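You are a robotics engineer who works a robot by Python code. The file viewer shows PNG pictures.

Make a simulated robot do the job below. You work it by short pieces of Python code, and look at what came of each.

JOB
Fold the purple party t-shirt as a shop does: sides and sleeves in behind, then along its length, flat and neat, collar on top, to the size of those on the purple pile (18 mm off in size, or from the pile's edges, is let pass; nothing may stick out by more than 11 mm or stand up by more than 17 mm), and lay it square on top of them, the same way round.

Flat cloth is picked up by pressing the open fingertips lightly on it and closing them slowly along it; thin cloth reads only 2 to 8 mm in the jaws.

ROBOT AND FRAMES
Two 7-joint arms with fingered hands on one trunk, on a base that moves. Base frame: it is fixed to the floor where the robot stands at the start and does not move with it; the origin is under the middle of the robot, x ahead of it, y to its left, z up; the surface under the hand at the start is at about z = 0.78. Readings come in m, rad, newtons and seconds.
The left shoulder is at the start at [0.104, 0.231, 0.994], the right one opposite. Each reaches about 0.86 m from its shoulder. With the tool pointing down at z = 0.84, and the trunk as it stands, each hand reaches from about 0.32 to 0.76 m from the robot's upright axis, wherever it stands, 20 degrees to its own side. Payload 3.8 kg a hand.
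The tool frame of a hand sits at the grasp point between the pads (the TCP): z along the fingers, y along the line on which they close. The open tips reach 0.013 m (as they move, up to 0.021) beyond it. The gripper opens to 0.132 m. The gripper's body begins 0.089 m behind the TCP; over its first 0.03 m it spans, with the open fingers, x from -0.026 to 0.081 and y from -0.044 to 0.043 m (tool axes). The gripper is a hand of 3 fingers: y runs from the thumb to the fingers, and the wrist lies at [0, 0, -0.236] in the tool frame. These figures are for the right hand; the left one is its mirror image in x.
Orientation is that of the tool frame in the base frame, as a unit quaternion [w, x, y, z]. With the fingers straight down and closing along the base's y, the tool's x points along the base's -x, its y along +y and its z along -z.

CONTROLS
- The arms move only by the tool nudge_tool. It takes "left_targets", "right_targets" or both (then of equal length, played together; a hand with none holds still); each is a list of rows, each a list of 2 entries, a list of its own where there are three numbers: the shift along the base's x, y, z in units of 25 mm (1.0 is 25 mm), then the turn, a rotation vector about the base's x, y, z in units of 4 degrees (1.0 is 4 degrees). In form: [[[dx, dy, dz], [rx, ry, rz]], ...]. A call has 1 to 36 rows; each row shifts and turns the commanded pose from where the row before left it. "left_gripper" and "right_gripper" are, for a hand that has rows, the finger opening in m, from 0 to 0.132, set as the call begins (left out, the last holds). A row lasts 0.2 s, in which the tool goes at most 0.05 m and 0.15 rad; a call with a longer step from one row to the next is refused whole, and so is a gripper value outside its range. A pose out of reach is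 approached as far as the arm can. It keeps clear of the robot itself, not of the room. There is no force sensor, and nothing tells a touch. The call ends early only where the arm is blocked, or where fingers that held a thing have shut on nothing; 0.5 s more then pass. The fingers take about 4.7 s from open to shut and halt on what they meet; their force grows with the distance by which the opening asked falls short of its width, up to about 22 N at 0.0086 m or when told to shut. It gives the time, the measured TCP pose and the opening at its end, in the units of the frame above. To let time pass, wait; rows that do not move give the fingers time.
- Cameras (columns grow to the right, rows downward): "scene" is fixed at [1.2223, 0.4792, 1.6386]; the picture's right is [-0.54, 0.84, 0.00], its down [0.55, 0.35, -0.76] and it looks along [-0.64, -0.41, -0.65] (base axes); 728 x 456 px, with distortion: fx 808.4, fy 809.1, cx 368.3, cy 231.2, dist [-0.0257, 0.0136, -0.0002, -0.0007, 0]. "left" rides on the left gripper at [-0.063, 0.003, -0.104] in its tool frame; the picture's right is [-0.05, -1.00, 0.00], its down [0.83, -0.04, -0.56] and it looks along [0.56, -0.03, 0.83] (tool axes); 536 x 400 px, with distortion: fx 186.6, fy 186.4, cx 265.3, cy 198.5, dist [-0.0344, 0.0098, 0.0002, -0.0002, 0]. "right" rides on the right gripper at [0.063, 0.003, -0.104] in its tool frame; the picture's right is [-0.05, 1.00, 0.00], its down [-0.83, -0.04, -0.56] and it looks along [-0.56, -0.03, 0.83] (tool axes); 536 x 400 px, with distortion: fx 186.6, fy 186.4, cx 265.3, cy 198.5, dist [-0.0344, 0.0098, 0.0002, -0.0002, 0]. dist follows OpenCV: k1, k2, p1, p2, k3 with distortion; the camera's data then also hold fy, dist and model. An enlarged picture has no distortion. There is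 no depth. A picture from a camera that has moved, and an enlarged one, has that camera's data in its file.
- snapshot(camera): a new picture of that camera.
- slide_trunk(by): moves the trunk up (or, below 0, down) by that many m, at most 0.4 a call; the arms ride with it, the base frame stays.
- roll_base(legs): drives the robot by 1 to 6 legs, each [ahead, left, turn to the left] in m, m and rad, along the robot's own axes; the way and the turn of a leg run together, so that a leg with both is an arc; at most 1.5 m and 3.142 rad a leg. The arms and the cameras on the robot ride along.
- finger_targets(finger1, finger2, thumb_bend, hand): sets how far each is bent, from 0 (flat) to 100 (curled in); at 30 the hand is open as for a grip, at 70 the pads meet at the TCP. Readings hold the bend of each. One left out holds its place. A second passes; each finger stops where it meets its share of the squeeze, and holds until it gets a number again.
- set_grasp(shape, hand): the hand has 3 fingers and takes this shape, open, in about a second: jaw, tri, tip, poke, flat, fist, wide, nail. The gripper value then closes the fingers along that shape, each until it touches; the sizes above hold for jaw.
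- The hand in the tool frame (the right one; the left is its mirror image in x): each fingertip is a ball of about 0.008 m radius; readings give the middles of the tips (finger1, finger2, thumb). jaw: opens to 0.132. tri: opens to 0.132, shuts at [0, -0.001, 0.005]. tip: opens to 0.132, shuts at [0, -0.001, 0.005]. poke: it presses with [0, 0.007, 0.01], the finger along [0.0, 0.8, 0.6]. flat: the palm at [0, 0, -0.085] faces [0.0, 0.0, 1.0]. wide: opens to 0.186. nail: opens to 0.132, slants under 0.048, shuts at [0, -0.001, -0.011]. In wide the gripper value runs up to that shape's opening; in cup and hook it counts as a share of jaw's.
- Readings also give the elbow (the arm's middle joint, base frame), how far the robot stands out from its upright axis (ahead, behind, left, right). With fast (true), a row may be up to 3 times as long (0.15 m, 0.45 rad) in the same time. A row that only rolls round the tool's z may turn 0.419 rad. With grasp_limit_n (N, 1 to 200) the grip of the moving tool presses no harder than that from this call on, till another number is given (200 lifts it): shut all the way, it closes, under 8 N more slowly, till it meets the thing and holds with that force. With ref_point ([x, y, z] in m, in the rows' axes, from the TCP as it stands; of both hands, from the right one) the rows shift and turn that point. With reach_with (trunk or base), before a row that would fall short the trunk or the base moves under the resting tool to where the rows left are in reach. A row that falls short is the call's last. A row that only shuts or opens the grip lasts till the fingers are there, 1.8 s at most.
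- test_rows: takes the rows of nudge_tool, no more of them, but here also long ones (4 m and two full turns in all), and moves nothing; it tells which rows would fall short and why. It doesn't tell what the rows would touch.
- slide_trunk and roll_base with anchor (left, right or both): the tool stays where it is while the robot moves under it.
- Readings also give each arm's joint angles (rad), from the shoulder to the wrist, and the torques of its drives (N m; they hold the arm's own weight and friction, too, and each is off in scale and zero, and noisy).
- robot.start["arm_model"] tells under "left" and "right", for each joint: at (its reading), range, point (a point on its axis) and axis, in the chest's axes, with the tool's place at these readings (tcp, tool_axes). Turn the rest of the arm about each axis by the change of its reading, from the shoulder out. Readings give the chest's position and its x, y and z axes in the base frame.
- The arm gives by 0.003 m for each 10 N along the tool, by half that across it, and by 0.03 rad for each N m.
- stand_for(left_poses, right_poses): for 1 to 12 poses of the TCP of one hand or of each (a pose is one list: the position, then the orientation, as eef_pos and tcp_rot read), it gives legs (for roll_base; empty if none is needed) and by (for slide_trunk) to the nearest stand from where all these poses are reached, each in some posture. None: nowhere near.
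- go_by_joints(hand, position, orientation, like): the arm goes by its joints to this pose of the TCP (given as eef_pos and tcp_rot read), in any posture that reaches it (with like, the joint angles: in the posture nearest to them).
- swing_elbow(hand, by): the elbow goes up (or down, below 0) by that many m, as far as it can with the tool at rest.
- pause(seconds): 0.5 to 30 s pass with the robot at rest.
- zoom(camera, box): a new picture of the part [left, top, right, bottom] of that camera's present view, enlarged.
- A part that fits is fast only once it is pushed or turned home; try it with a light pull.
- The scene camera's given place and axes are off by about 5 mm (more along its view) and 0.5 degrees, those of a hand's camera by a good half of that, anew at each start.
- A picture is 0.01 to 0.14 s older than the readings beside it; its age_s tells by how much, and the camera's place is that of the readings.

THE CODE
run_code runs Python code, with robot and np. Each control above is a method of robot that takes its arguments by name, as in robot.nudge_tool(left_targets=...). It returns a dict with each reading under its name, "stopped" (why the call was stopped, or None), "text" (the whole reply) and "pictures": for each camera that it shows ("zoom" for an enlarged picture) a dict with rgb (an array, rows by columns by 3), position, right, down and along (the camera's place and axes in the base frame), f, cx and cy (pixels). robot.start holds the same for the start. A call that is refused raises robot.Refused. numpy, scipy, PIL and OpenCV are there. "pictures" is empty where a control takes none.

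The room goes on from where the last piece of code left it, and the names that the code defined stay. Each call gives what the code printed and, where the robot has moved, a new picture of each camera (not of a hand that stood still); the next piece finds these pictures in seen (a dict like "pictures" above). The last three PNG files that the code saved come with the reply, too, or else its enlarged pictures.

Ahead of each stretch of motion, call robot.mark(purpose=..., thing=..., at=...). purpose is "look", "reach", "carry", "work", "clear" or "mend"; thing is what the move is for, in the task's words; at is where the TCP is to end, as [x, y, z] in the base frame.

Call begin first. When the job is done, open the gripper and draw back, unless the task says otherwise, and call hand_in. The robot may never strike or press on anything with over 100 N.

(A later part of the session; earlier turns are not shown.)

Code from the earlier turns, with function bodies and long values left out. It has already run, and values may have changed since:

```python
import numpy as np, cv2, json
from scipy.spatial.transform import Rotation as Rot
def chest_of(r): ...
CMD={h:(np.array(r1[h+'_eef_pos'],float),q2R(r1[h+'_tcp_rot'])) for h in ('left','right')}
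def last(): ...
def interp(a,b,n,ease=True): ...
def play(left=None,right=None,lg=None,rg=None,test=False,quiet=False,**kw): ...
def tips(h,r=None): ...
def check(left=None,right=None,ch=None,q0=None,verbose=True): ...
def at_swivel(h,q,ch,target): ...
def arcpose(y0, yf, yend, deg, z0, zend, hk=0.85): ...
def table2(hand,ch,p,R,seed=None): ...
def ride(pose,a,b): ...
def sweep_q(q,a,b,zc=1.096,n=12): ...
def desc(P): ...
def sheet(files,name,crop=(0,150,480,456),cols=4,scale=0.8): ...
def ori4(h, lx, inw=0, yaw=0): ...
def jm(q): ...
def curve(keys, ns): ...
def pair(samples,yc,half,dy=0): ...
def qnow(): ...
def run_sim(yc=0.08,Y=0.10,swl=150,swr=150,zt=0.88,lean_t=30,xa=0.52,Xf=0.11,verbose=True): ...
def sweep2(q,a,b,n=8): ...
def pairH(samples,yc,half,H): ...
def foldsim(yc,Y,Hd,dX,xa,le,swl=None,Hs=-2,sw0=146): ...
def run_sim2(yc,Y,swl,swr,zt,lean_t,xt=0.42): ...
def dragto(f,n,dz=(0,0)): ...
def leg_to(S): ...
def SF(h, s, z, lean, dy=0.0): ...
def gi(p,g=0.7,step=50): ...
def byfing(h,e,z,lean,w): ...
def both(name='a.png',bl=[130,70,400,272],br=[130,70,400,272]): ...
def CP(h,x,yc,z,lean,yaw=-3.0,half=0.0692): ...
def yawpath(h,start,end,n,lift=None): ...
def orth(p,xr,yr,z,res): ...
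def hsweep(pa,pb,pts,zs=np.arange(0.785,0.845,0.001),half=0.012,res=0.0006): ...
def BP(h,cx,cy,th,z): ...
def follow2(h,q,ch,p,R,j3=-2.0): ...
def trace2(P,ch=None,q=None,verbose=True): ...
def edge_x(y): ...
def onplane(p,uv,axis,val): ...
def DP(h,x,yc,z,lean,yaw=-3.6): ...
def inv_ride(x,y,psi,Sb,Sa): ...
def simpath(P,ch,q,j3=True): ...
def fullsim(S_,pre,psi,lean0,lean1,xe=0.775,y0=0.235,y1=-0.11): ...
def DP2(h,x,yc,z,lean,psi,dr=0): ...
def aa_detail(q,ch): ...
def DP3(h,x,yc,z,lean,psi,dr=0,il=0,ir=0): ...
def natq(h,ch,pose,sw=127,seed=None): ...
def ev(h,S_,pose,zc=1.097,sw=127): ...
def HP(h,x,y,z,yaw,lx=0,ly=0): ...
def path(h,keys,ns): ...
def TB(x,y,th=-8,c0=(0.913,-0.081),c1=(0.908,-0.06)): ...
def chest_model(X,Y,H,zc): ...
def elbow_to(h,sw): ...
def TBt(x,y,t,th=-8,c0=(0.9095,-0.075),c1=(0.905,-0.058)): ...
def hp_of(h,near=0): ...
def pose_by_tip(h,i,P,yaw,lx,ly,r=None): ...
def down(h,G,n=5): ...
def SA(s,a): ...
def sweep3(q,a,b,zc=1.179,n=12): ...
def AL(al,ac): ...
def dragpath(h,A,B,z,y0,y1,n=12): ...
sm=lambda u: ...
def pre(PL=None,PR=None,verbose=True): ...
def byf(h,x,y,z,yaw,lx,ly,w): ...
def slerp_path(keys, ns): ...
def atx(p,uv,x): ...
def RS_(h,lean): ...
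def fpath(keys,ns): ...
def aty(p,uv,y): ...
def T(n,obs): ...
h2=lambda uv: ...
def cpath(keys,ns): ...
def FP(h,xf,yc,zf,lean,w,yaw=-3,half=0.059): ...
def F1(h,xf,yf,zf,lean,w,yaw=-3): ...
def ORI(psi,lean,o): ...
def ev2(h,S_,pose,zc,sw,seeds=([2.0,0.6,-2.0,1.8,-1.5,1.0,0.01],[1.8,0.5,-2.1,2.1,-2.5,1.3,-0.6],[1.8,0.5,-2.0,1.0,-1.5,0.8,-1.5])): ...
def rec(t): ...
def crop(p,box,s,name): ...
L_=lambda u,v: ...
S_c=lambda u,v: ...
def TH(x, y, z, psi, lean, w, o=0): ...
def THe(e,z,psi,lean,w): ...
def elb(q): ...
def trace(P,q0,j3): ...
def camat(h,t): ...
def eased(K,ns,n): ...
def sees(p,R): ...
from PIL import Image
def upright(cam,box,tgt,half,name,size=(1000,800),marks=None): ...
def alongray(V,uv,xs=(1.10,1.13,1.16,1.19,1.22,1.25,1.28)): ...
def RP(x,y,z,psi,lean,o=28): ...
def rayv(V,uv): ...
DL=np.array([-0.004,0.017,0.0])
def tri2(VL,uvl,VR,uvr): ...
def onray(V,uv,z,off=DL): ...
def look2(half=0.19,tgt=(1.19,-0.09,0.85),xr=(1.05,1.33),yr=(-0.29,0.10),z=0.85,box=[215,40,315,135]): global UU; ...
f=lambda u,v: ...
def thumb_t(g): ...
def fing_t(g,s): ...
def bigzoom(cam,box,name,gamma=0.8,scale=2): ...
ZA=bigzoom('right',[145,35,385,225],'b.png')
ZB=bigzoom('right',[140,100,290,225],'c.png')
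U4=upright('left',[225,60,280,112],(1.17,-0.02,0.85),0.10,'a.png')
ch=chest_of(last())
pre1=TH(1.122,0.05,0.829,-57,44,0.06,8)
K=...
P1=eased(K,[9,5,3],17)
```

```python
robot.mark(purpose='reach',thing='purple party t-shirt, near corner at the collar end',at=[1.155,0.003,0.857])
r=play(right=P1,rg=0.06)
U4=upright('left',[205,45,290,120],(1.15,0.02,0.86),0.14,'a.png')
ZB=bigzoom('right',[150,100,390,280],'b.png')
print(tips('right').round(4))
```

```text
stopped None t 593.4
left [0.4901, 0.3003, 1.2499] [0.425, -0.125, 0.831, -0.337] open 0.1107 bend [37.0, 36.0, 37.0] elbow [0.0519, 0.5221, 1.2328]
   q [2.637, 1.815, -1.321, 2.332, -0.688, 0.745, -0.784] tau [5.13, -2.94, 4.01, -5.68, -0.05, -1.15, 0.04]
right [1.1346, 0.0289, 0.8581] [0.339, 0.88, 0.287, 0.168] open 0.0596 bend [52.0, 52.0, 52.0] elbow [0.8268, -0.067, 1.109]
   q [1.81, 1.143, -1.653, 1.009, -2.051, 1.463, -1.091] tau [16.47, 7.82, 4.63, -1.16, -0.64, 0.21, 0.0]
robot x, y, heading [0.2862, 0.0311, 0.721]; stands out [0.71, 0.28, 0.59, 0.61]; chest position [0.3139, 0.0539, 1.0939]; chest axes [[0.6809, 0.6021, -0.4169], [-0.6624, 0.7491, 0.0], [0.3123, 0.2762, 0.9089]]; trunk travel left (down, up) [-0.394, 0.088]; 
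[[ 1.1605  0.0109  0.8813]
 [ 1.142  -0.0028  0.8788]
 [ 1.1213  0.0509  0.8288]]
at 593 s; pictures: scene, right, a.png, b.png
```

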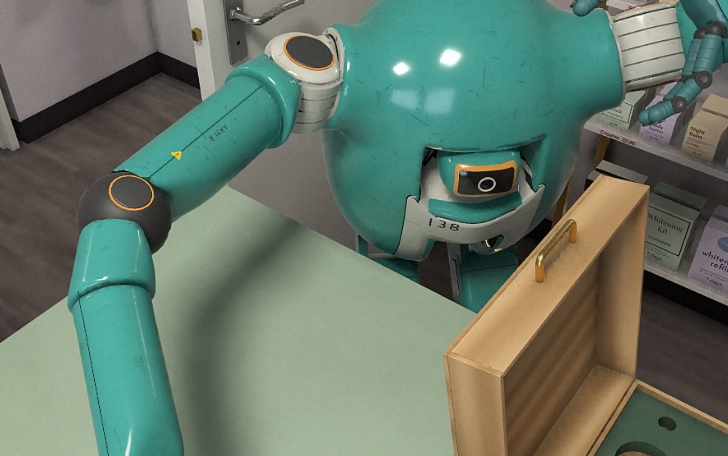

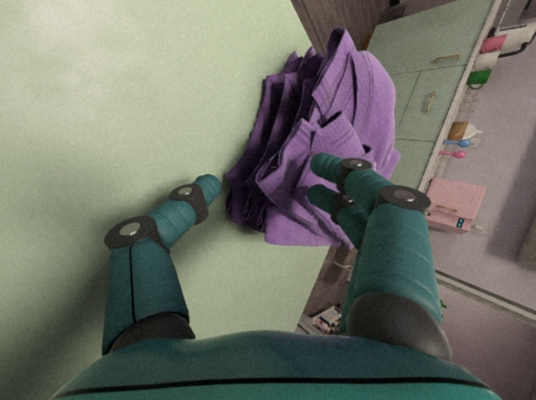

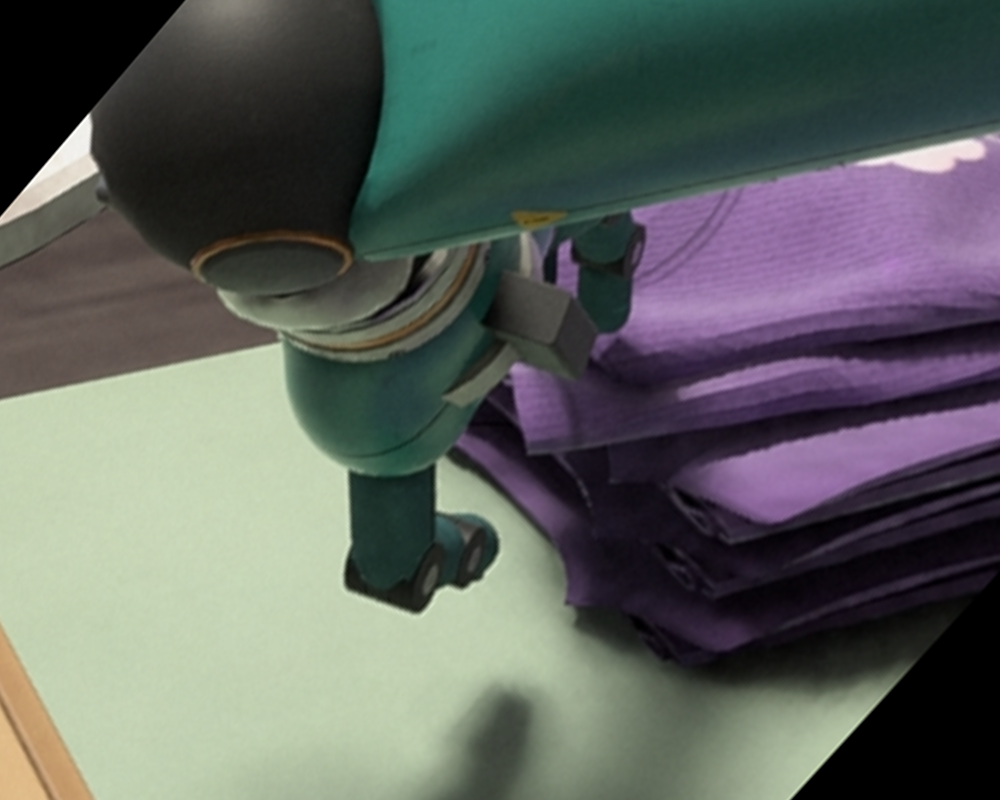

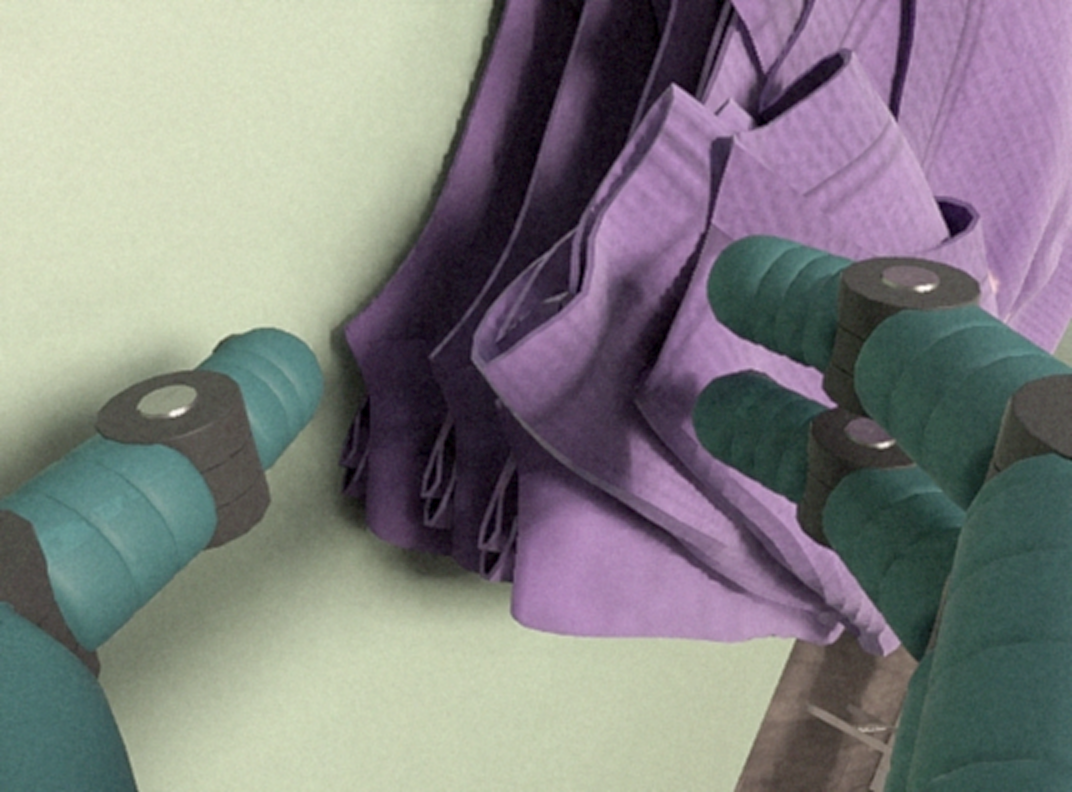

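```python
print('hem corner',tri2(U4,(528,452),ZB,(475,358)))
print('thumb',tri2(U4,(475,543),ZB,(272,378)), tips('right')[2].round(4))
print('f2',tri2(U4,(605,305),ZB,(742,418)), tips('right')[1].round(4))
print('pile tip1',tri2(U4,(612,480),ZB,(497,402)))
print('pile tip2',tri2(U4,(592,538),ZB,(432,357)))
print('pile tip3',tri2(U4,(568,603),ZB,(346,326)))
def pv(V,P):
    q=np.array(P)-np.array(V['position']); z=q@np.array(V['along']); return np.array([V['cx']+V['f']*(q@np.array(V['right']))/z,V['cy']+V['f']*(q@np.array(V['down']))/z]).round(1)
print([pv(ZB,t) for t in tips('right')], pv(ZB,(1.148,0.001,0.858)))
```

```text
hem corner (array([1.138, 0.031, 0.847]), 0.0016)
thumb (array([1.124, 0.055, 0.831]), 0.0016) [1.1213 0.0509 0.8288]
f2 (array([1.143, 0.005, 0.883]), 0.0005) [ 1.142  -0.0028  0.8788]
pile tip1 (array([1.132, 0.008, 0.834]), 0.0007)
pile tip2 (array([1.136, 0.011, 0.813]), 0.0017)
pile tip3 (array([1.136, 0.019, 0.793]), 0.0014)
[array([760.9, 299.2]), array([740.8, 431.3]), array([268. , 393.3])] [641.2 362.3]
at 593 s; pictures: none, as the robot has not moved
```

```python
ch=chest_of(last())
A=TH(1.130,0.039,0.826,-57,44,0.06,8); B=TH(1.145,0.020,0.827,-57,44,0.06,8)
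P1=eased([CMD['right'],A,B],[2,3],5)
P2=[]
for i in range(1,13):
    g=max(0.007,0.06-0.028*0.2*i); u=min(1,i/9); t=np.array([1.145,0.020,0.827])*(1-u)+np.array([1.149,0.013,0.845])*u
    P2.append(TH(*t,-57,44,g,8))
o=pre(None,P1+P2); print(P2[-1][0])
if o['ok']:
    r=play(right=P1,quiet=True)
    r=play(right=P2,rg=0.0,grasp_limit_n=8)
    U4=upright('left',[205,45,290,120],(1.15,0.02,0.86),0.14,'a.png')
    ZB=bigzoom('right',[150,60,430,270],'b.png')
```

```text
step [0.012 0.   ] every row is in reach 
  {'L': (0.128, 'lid18@0'), 'R': (0.063, 'pile16@4'), 'body': 0.129, 'aa': 0.317, 'em': {'left': 0, 'right': 0}, 'j7': 1.17} [84, 114] 
  [ 2.64  1.82 -1.32  2.33 -0.69  0.74 -0.78] [ 1.79  1.16 -1.65  0.95 -2.05  1.41 -1.15]
[1.15193175 0.00746337 0.85653259]
stopped None t 597.6
left [0.4901, 0.3002, 1.2499] [0.425, -0.125, 0.831, -0.337] open 0.1107 bend [37.0, 36.0, 37.0] elbow [0.0519, 0.5221, 1.2328]
   q [2.637, 1.815, -1.321, 2.332, -0.688, 0.744, -0.784] tau [5.15, -3.05, 3.77, -5.7, -0.05, -1.12, 0.02]
right [1.1509, 0.0081, 0.8562] [0.34, 0.88, 0.287, 0.168] open 0.0 bend [70.0, 67.0, 70.0] elbow [0.8281, -0.0731, 1.1059]
   q [1.789, 1.155, -1.649, 0.951, -2.049, 1.414, -1.147] tau [15.3, 5.89, 4.03, -1.43, -0.17, 0.16, 0.04]
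robot x, y, heading [0.2862, 0.0311, 0.721]; stands out [0.71, 0.28, 0.59, 0.62]; chest position [0.3139, 0.0539, 1.0939]; chest axes [[0.6809, 0.6021, -0.4168], [-0.6624, 0.7491, 0.0], [0.3123, 0.2761, 0.909]]; trunk travel left (down, up) [-0.394, 0.088];
at 598 s; pictures: scene, right, a.png, b.png
```

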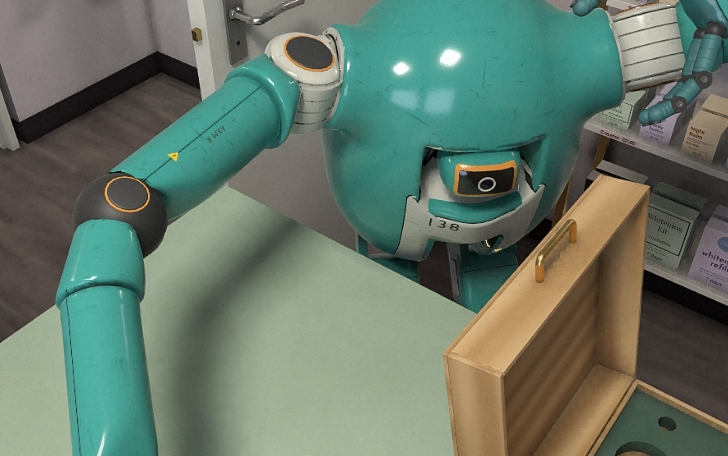

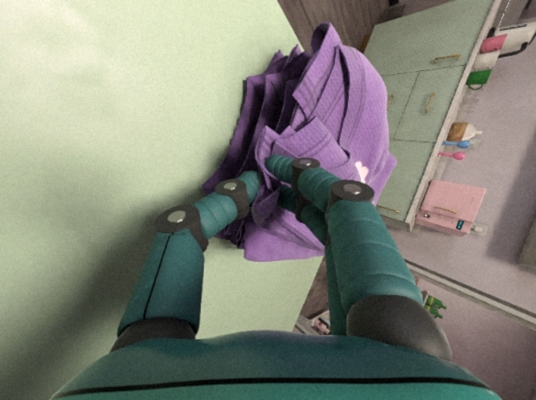

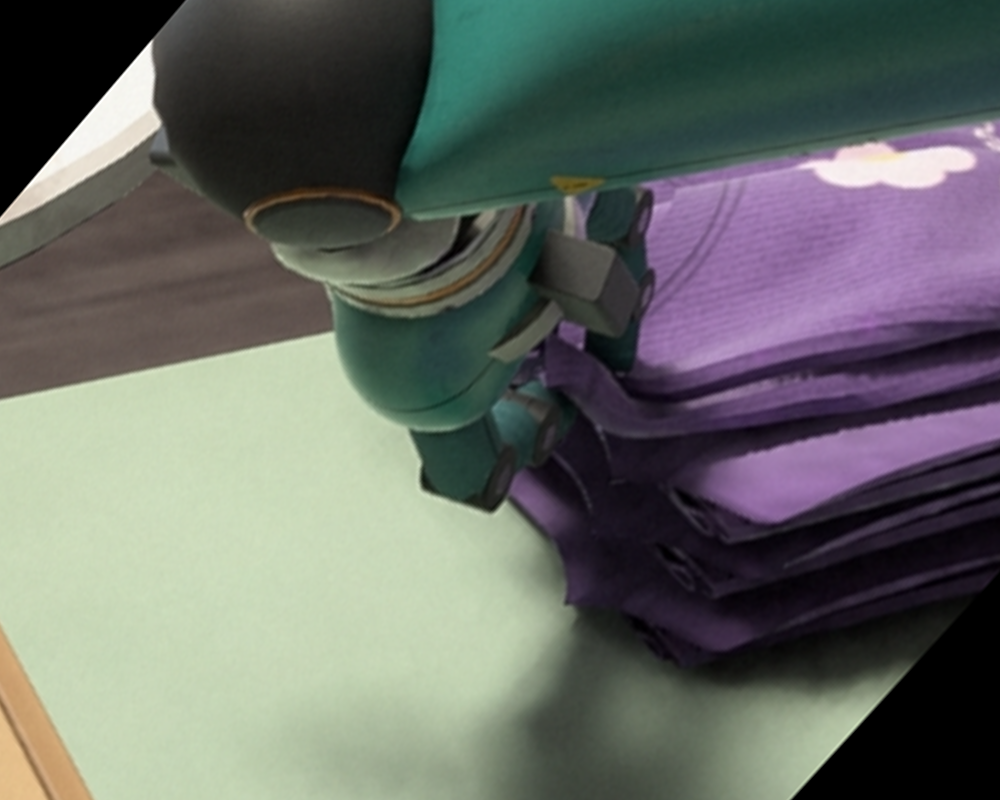

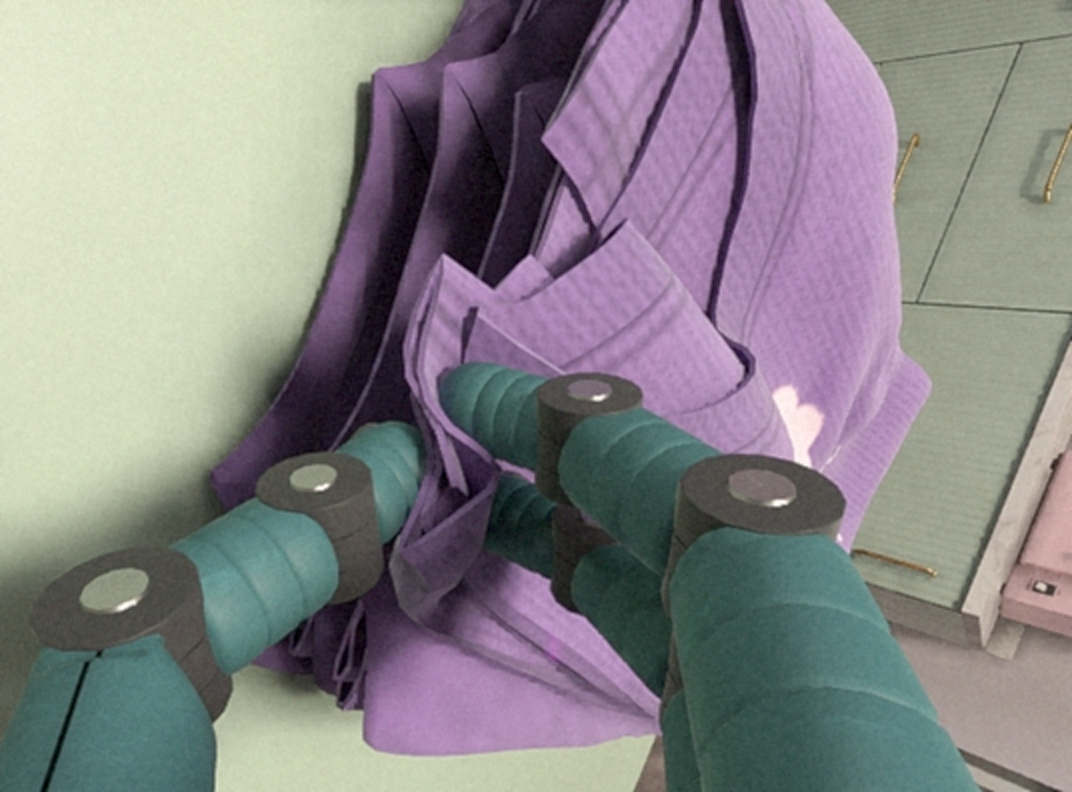

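```python
p0,R0=CMD['right']; apex=np.array([1.19,-0.215,0])
def swing(deg,dz):
    Rz=Rot.from_euler('z',deg,degrees=True); return (apex+Rz.apply(p0-apex)+[0,0,dz],Rz*R0)
K=[CMD['right'],swing(5,0.005),swing(10.5,0.003)]
P1=eased(K,[5,5],10); print(P1[-1][0])
o=pre(None,P1)
if o['ok']:
    robot.mark(purpose='work',thing='purple party t-shirt, smooth the pleat out',at=P1[-1][0].round(3).tolist())
    r=play(right=P1)
    U4=upright('left',[205,45,290,120],(1.15,0.0,0.86),0.14,'a.png')
    ZB=bigzoom('right',[170,20,470,245],'b.png')
```

```text
[ 1.11202848 -0.00319919  0.85953259]
step [0.006 0.03 ] every row is in reach 
  {'L': (0.128, 'lid18@0'), 'R': (0.066, 'pile16@7'), 'body': 0.13, 'aa': 0.317, 'em': {'left': 0, 'right': 0}, 'j7': 1.15} [84, 114] 
  [ 2.64  1.82 -1.32  2.33 -0.69  0.74 -0.78] [ 1.8   1.39 -1.67  1.41 -2.13  1.39 -1.06]
stopped None t 600.1
left [0.49, 0.3004, 1.2499] [0.425, -0.125, 0.831, -0.337] open 0.1107 bend [37.0, 36.0, 37.0] elbow [0.0519, 0.5221, 1.2328]
   q [2.637, 1.815, -1.321, 2.332, -0.688, 0.744, -0.784] tau [5.26, -3.34, 3.84, -5.95, -0.08, -1.14, 0.03]
right [1.1112, -0.0026, 0.8593] [0.324, 0.849, 0.366, 0.199] open 0.0 bend [69.0, 68.0, 70.0] elbow [0.823, -0.1399, 1.136]
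   q [1.826, 1.382, -1.71, 1.408, -2.122, 1.382, -1.051] tau [12.41, 6.21, 5.41, -0.79, -0.27, 0.52, 0.04]
robot x, y, heading [0.2862, 0.0311, 0.721]; stands out [0.66, 0.28, 0.59, 0.6]; chest position [0.3139, 0.054, 1.0939]; chest axes [[0.6809, 0.6021, -0.4168], [-0.6625, 0.7491, -0.0001], [0.3122, 0.2762, 0.909]]; trunk travel left (down, up) [-0.394, 0.088];
at 600 s; pictures: scene, right, a.png, b.png
```

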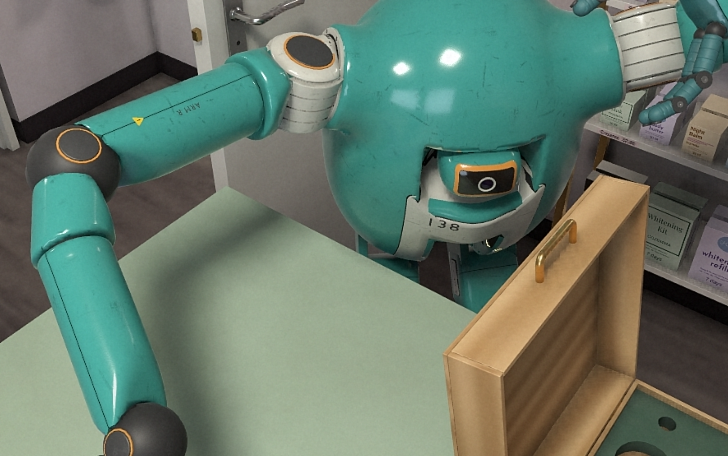

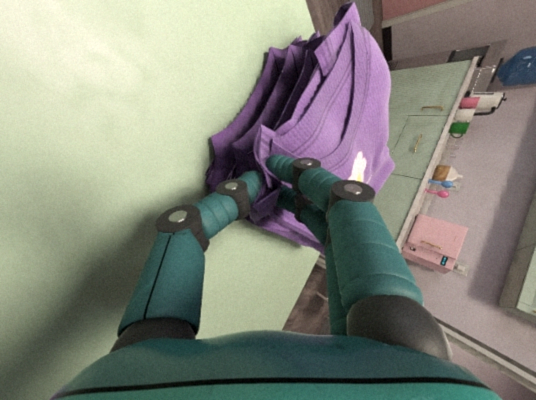

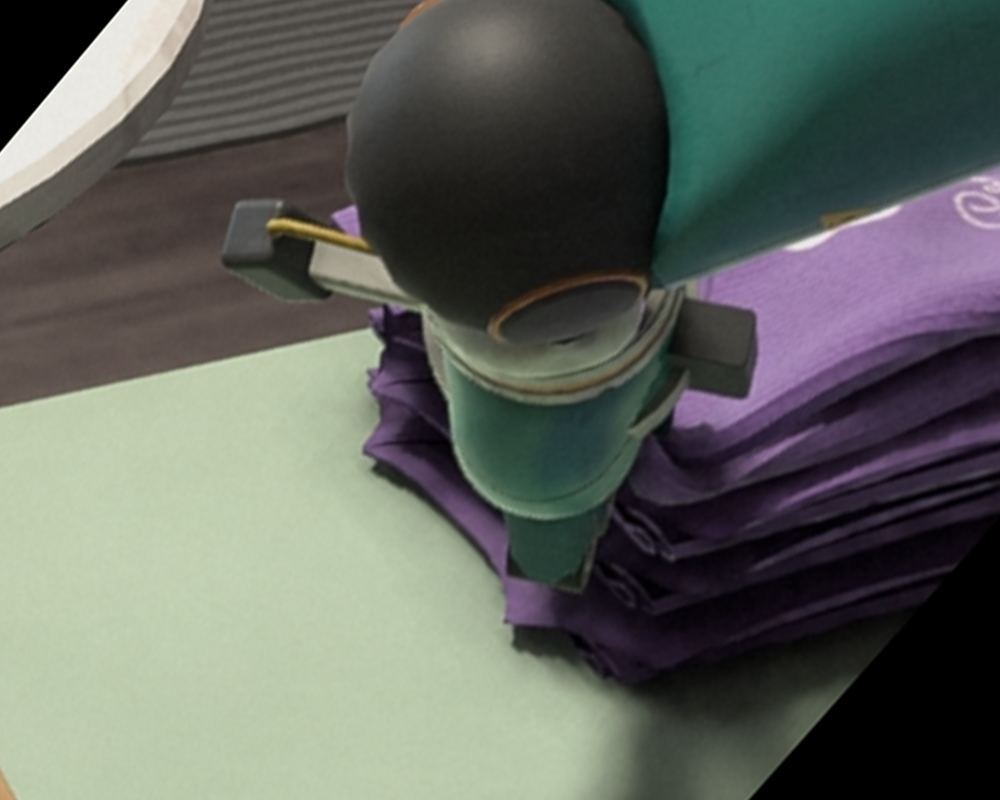

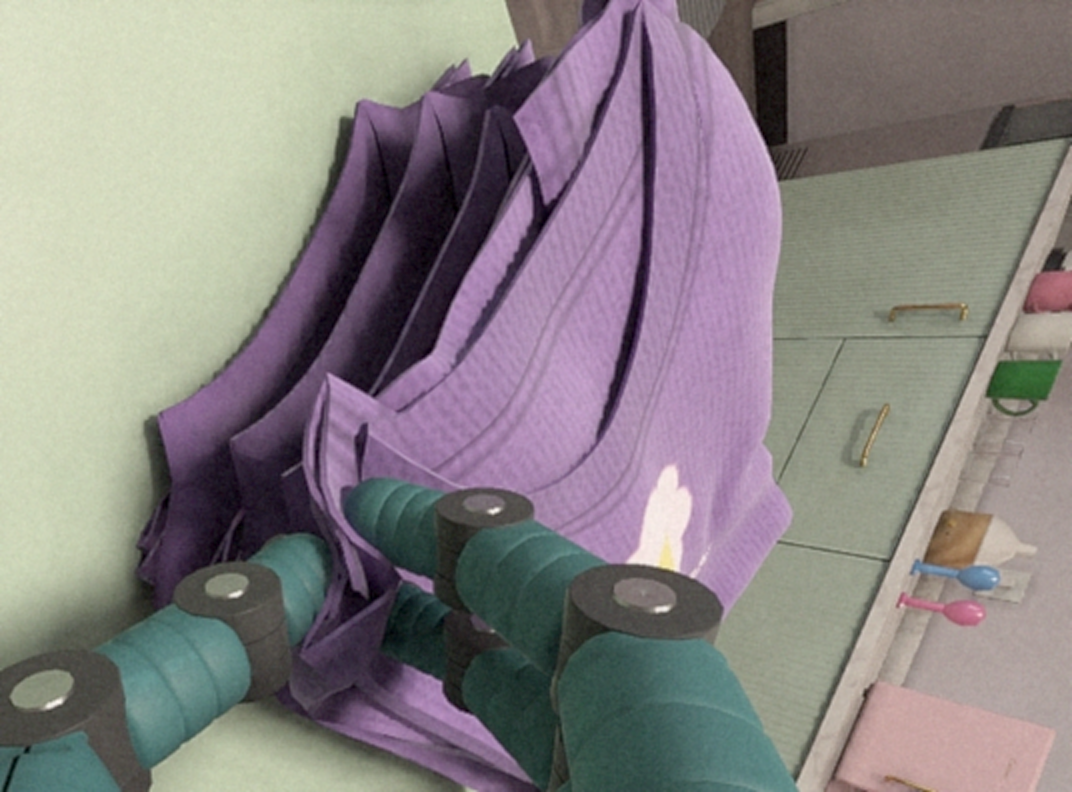

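```python
ZC=bigzoom('right',[270,0,410,105],'b.png')
UU=upright('left',[215,40,315,135],(1.19,-0.11,0.85),0.19,'a.png')
print('old far hem',pv(ZC,(1.279,0.004,0.854)),'old far tip',pv(ZC,(1.268,-0.006,0.858)),'old bulge',pv(ZC,(1.286,-0.085,0.878)),'hem valley',pv(ZC,(1.224,0.009,0.849)))
```

```text
old far hem [655.3 -58.3] old far tip [669.8 117.4] old bulge [969.5 589.1] hem valley [369.  329.5]
at 600 s; pictures: b.png, a.png
```

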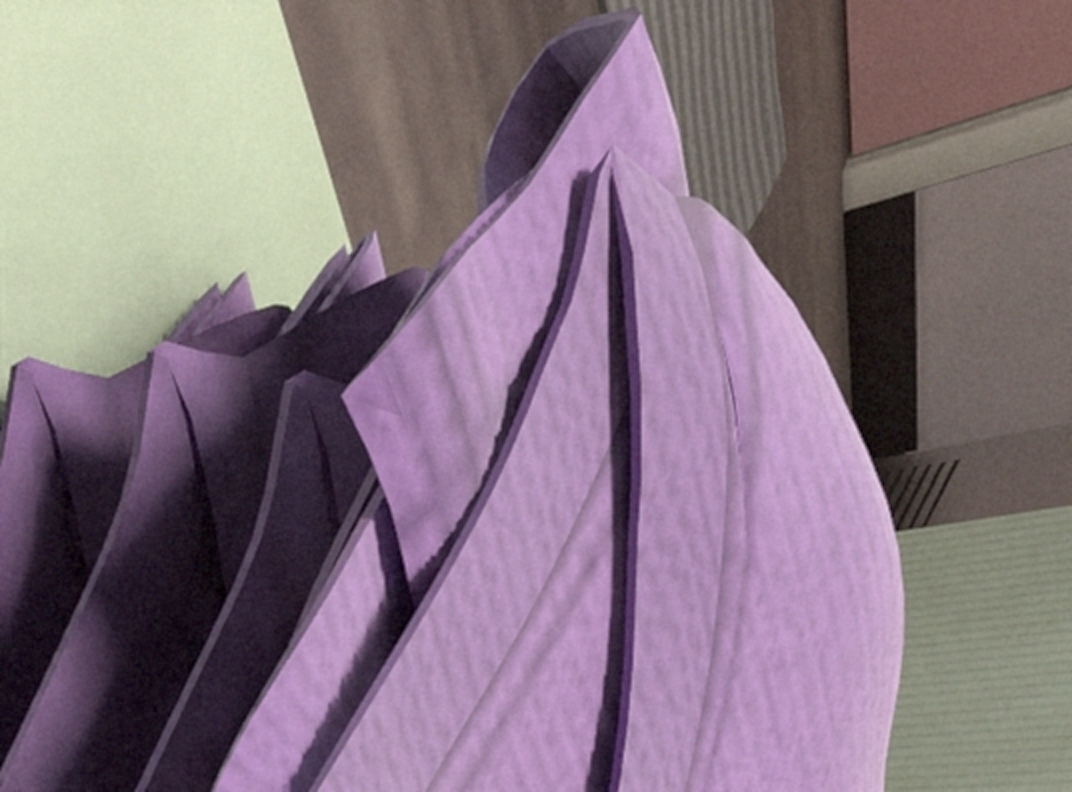

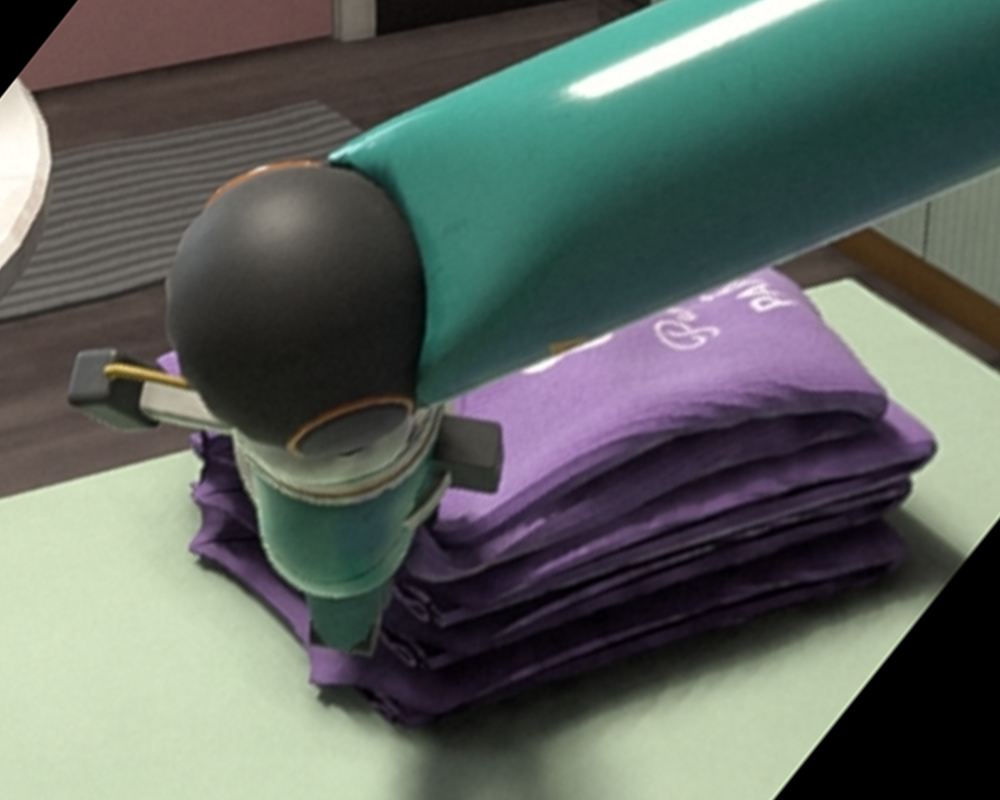

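```python
ch=chest_of(last())
p0,R0=CMD['right']
E=(p0+[-0.008,-0.008,-0.002],R0)
P1=interp(CMD['right'],E,5)
P2=[E]*3+[(E[0]+np.array([-0.5,0.5,0.08])*d,R0) for d in (0.002,0.005,0.01,0.018,0.028,0.04,0.05)]
o=pre(None,P1+P2)
print((E[0]+R0.apply(thumb_t(0.0))).round(3),(P2[-1][0]+R0.apply(thumb_t(0.05))).round(3),(P2[-1][0]+R0.apply(fing_t(0.05,-1))).round(3))
if o['ok']:
    r=play(right=P1,quiet=True)
    robot.mark(purpose='clear',thing='purple party t-shirt',at=P2[-1][0].round(3).tolist())
    r=play(right=P2,rg=0.05)
    UU=upright('left',[215,40,315,135],(1.19,-0.11,0.85),0.19,'a.png')
    ZB=bigzoom('right',[170,20,470,245],'b.png')
```

```text
step [0.009 0.   ] every row is in reach 
  {'L': (0.128, 'lid18@0'), 'R': (0.065, 'pile16@1'), 'body': 0.13, 'aa': 0.317, 'em': {'left': 0, 'right': 0}, 'j7': 1.05} [84, 114] 
  [ 2.64  1.82 -1.32  2.33 -0.69  0.74 -0.78] [ 1.85  1.39 -1.71  1.54 -2.13  1.46 -0.96]
[ 1.102 -0.009  0.848] [1.065 0.03  0.834] [ 1.09  -0.014  0.88 ]
stopped None t 604.6
left [0.4897, 0.3005, 1.2501] [0.425, -0.125, 0.831, -0.337] open 0.1107 bend [37.0, 36.0, 37.0] elbow [0.0519, 0.5221, 1.2328]
   q [2.637, 1.815, -1.321, 2.332, -0.688, 0.744, -0.784] tau [5.34, -3.08, 3.96, -5.75, -0.04, -1.16, 0.06]
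right [1.0779, 0.0141, 0.8612] [0.324, 0.85, 0.365, 0.199] open 0.0491 bend [55.0, 55.0, 55.0] elbow [0.822, -0.1409, 1.1389]
   q [1.84, 1.389, -1.696, 1.538, -2.133, 1.47, -0.96] tau [13.13, 5.77, 6.03, -1.29, -0.57, 0.32, -0.05]
robot x, y, heading [0.2862, 0.0311, 0.721]; stands out [0.64, 0.28, 0.59, 0.58]; chest position [0.3139, 0.0539, 1.0939]; chest axes [[0.6809, 0.6021, -0.4168], [-0.6624, 0.7491, 0.0], [0.3123, 0.2761, 0.909]]; trunk travel left (down, up) [-0.394, 0.088];
at 605 s; pictures: scene, right, a.png, b.png
```

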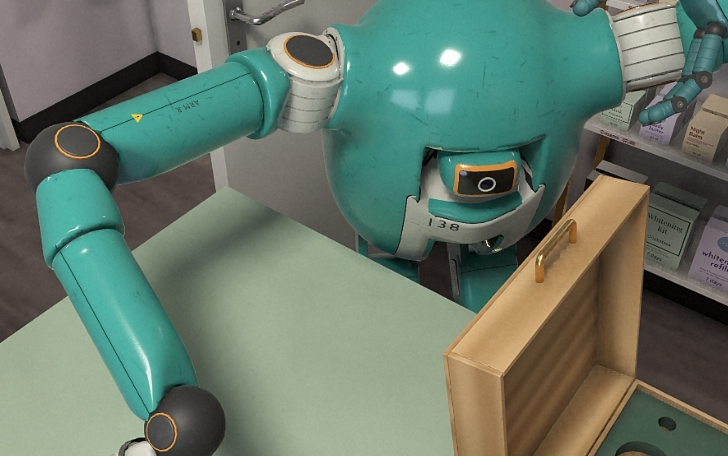

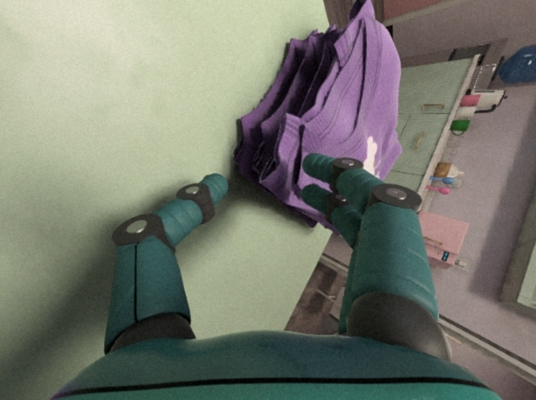

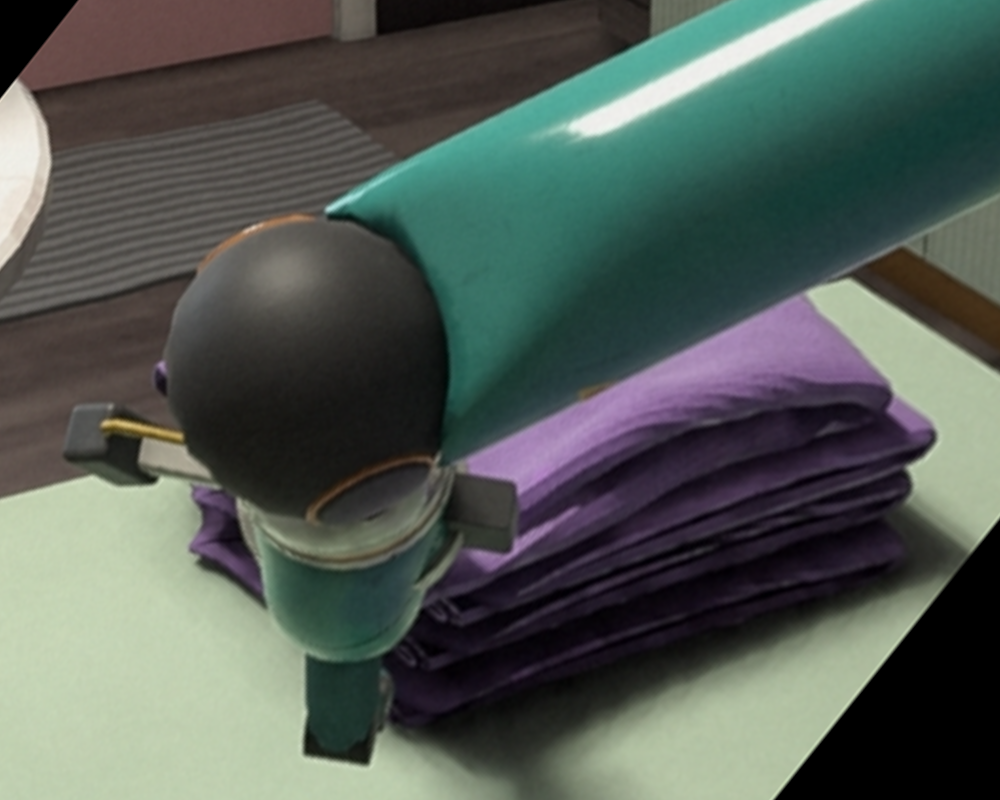

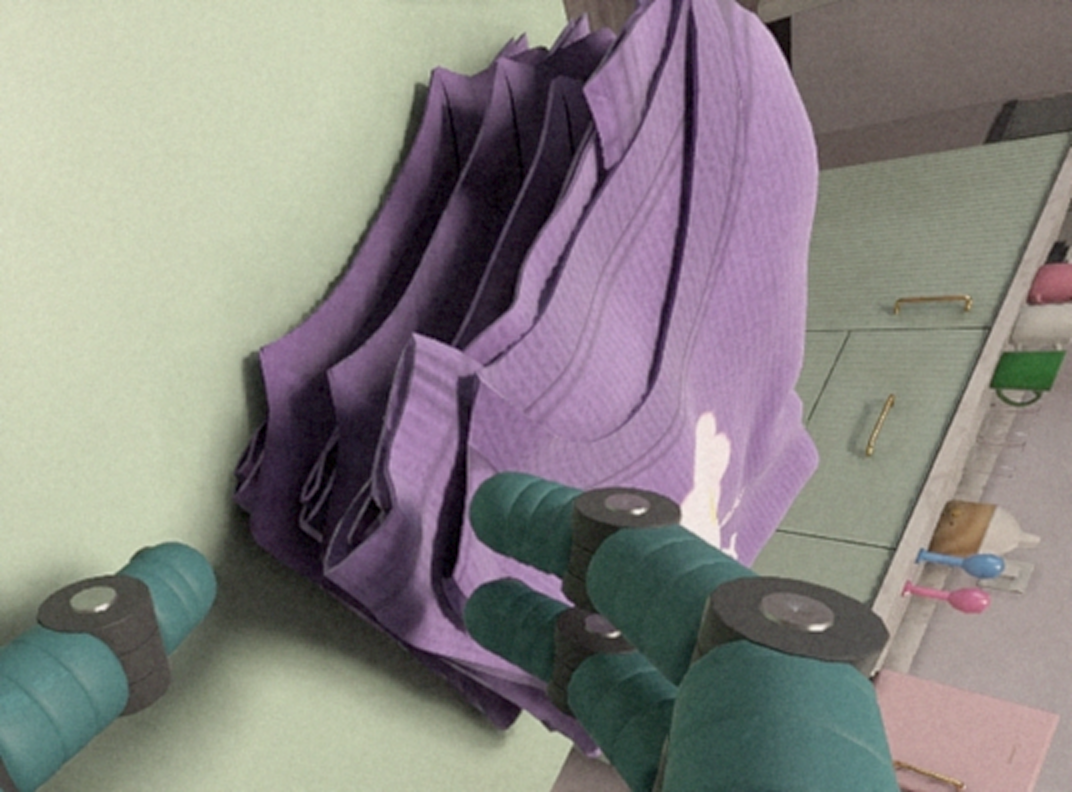

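```python
ch=chest_of(last())
ZS=bigzoom('right',[230,0,430,240],None)
TOP=RP(1.135,-0.105,0.975,-90,0,28)
K=[CMD['right'],(CMD['right'][0]+[0,0.0,0.055],interp(CMD['right'],TOP,10,False)[1][1]),TOP]
P1=eased(K,[4,10],15)
o=pre(None,P1)
if o['ok']:
    robot.mark(purpose='reach',thing='purple party t-shirt, to smooth it flat',at=TOP[0].tolist())
    r=play(right=P1,rg=0.132); look2(tgt=(1.19,-0.11,0.85),z=0.855)
    ZA=bigzoom('right',[150,35,400,235],'b.png')
```

```text
step [0.023 0.12 ] every row is in reach 
  {'L': (0.128, 'lid18@0'), 'R': (0.089, 'pile16@0'), 'body': 0.13, 'aa': 0.317, 'em': {'left': 0, 'right': 0}, 'j7': 0.97} [84, 103] 
  [ 2.64  1.82 -1.32  2.33 -0.69  0.74 -0.78] [ 1.87  1.82 -1.5   1.32 -1.6   1.16 -0.86]
stopped None t 608.0
left [0.4897, 0.3006, 1.2501] [0.425, -0.125, 0.831, -0.337] open 0.1107 bend [37.0, 36.0, 37.0] elbow [0.0519, 0.5221, 1.2328]
   q [2.637, 1.815, -1.321, 2.332, -0.688, 0.744, -0.784] tau [5.17, -3.48, 3.92, -5.66, -0.06, -1.14, 0.03]
right [1.1343, -0.1048, 0.9748] [0.001, 0.97, 0.002, 0.242] open 0.1317 bend [30.0, 30.0, 30.0] elbow [0.769, -0.2611, 1.1799]
   q [1.822, 1.817, -1.445, 1.323, -1.611, 1.173, -0.862] tau [8.19, 5.22, 6.13, -1.17, -0.24, -0.34, -0.04]
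robot x, y, heading [0.2862, 0.0311, 0.721]; stands out [0.61, 0.28, 0.59, 0.74]; chest position [0.3139, 0.0539, 1.0939]; chest axes [[0.6809, 0.6021, -0.4169], [-0.6624, 0.7491, 0.0], [0.3123, 0.2761, 0.909]]; trunk travel left (down, up) [-0.394, 0.088];
at 608 s; pictures: scene, right, a.png, c.png, b.png
```

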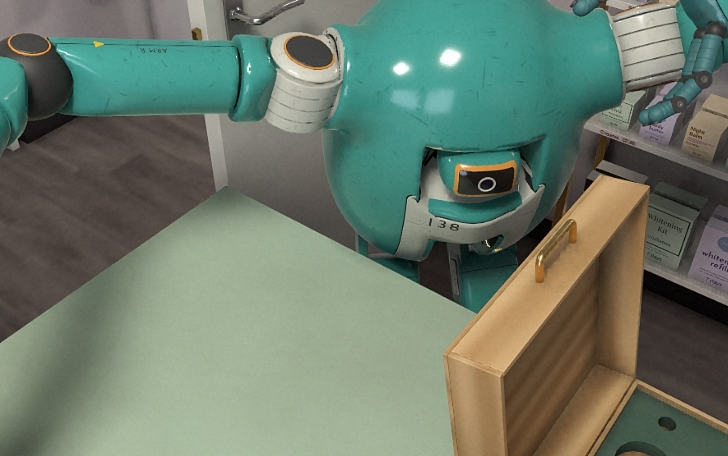

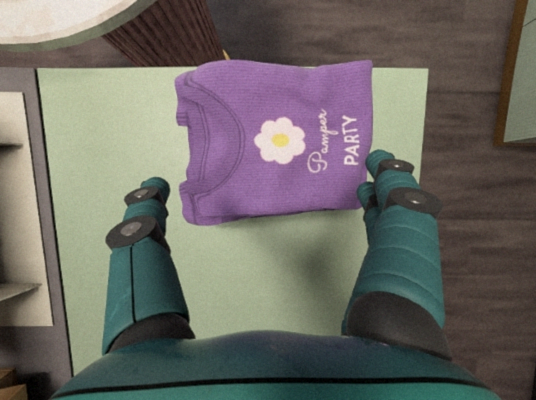

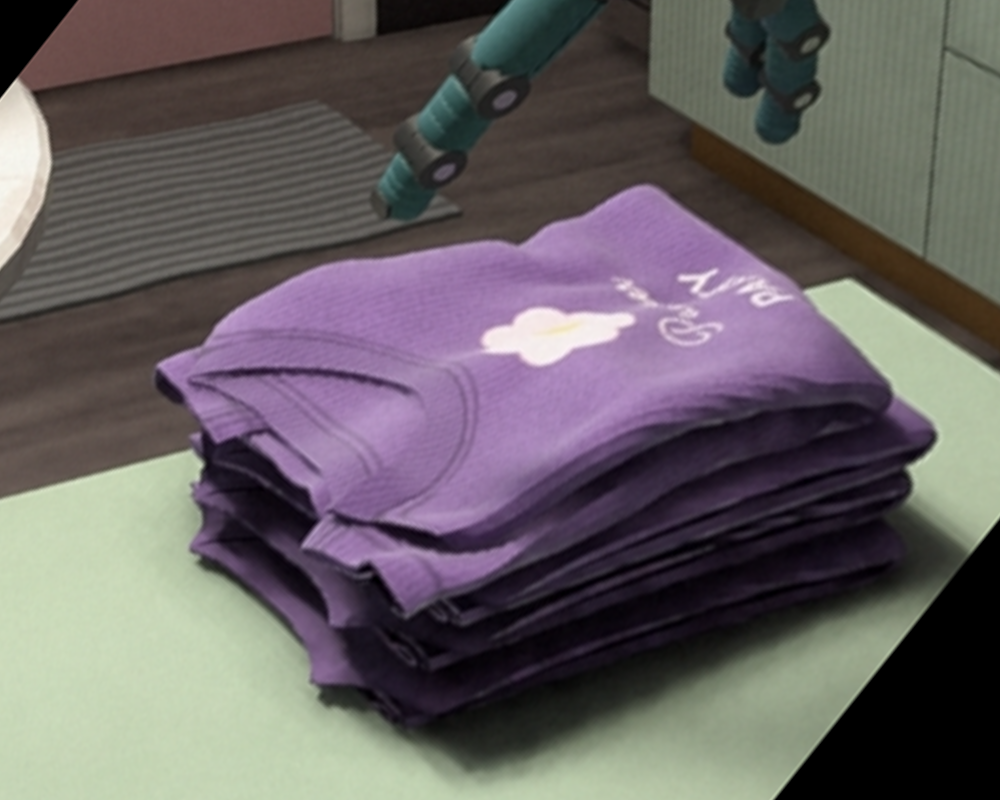

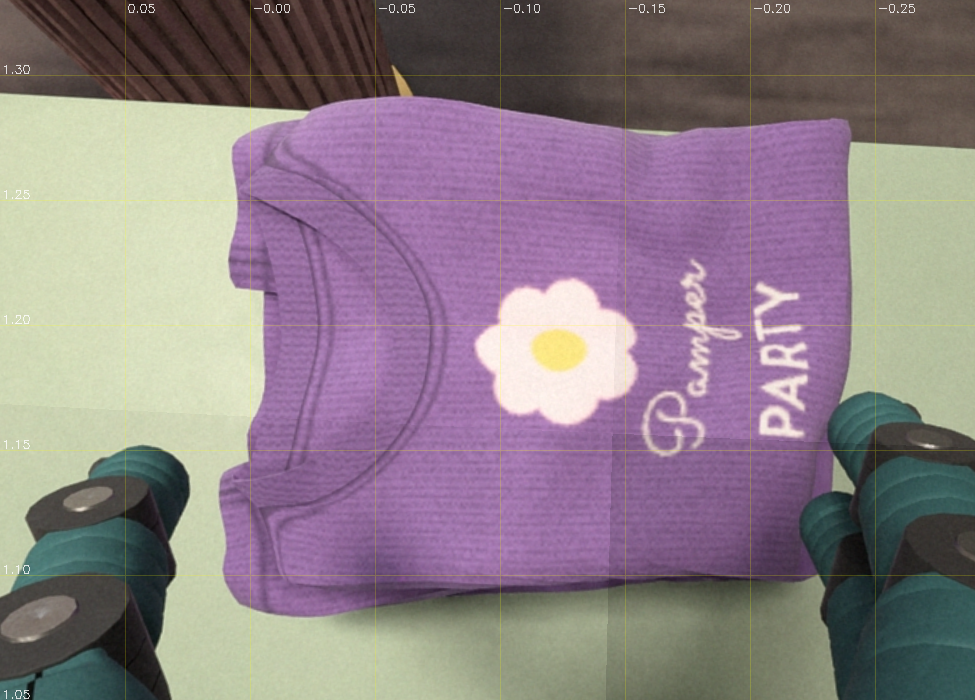

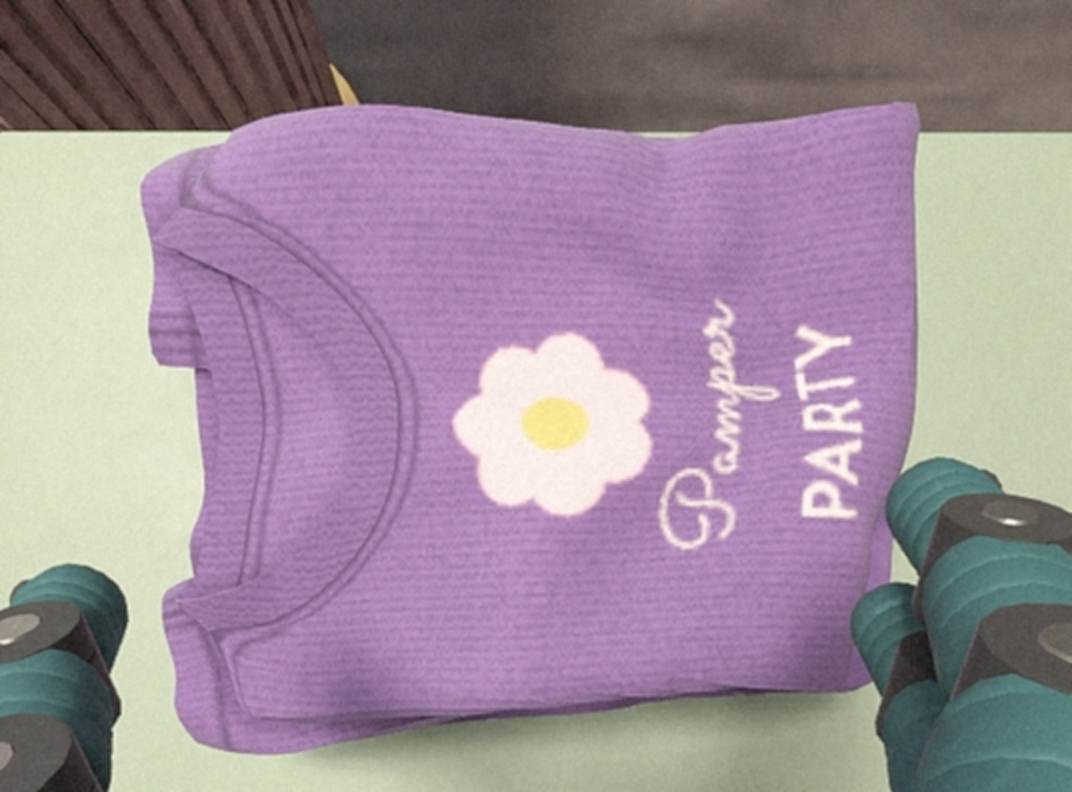

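```python
for n,a,b in [('near collar tip',(328,513),(176,600)),('near shoulder',(442,538),(245,712)),('near hem corner',(408,612),(182,735)),('near flap inner',(303,547),(164,595)),
  ('far collar tip',(190,380),(150,243)),('far hem corner',(158,366),(142,180)),('far flap inner',(215,440),(155,362)),
  ('front collar',(478,400),(418,425)),('flower c',(562,330),(556,424)),('flower tip',(480,342),(453,425)),('flower near',(548,367),(568,516)),('flower far',(545,307),(568,333)),
  ('P',(683,345),(684,548)),('PARTY P',(750,303),(805,517)),('Y',(680,275),(798,330)),('r',(612,280),(715,303)),
  ('near fold',(888,392),(850,690)),('far fold',(645,186),(912,104)),('far bulge',(330,266),(370,104)),('far notch',(522,245),(680,140))]:
    print(n,tri2(UU,a,ZA,b))
# near edge of the upper half: cut the left camera's rays with the vertical sheet seen from above
for uv in [(470,527),(520,490),(570,455),(630,425),(700,405),(760,395),(820,390),(870,392)]:
    d=rayv(UU,uv); o=np.array(UU['position'])+DL; print(uv,(o+d*(1.102-o[0])/d[0]).round(3))
U5=upright('left',[235,85,295,130],(1.10,-0.11,0.84),0.13,'a.png',size=(1200,700))
im=np.array(Image.open('a.png')).astype(float); im=255*(im/255)**0.6; Image.fromarray(im.astype('uint8')).save('a.png')
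```

```text
near collar tip (array([1.139, 0.008, 0.856]), 0.0014)
near shoulder (array([ 1.1  , -0.014,  0.859]), 0.0011)
near hem corner (array([1.088, 0.012, 0.845]), 0.0026)
near flap inner (array([1.141, 0.018, 0.845]), 0.0014)
far collar tip (array([1.252, 0.004, 0.858]), 0.0001)
far hem corner (array([1.273, 0.007, 0.855]), 0.0004)
far flap inner (array([1.219, 0.011, 0.849]), 0.0008)
front collar (array([ 1.19 , -0.081,  0.853]), 0.0039)
flower c (array([ 1.187, -0.122,  0.871]), 0.0003)
flower tip (array([ 1.189, -0.089,  0.874]), 0.0026)
flower near (array([ 1.166, -0.116,  0.867]), 0.012)
flower far (array([ 1.213, -0.129,  0.869]), 0.0022)
P (array([ 1.15 , -0.157,  0.872]), 0.0044)
PARTY P (array([ 1.156, -0.193,  0.877]), 0.0033)
Y (array([ 1.213, -0.199,  0.864]), 0.0004)
r (array([ 1.223, -0.172,  0.865]), 0.0011)
near fold (array([ 1.1  , -0.215,  0.858]), 0.0033)
far fold (array([ 1.271, -0.225,  0.876]), 0.0021)
far bulge (array([ 1.278, -0.072,  0.876]), 0.0007)
far notch (array([ 1.272, -0.163,  0.863]), 0.0017)
(470, 527) [ 1.102 -0.025  0.858]
(520, 490) [ 1.102 -0.046  0.866]
(570, 455) [ 1.102 -0.067  0.874]
(630, 425) [ 1.102 -0.092  0.878]
(700, 405) [ 1.102 -0.123  0.877]
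(760, 395) [ 1.102 -0.151  0.873]
(820, 390) [ 1.102 -0.179  0.866]
(870, 392) [ 1.102 -0.204  0.858]
at 608 s; pictures: a.png
```

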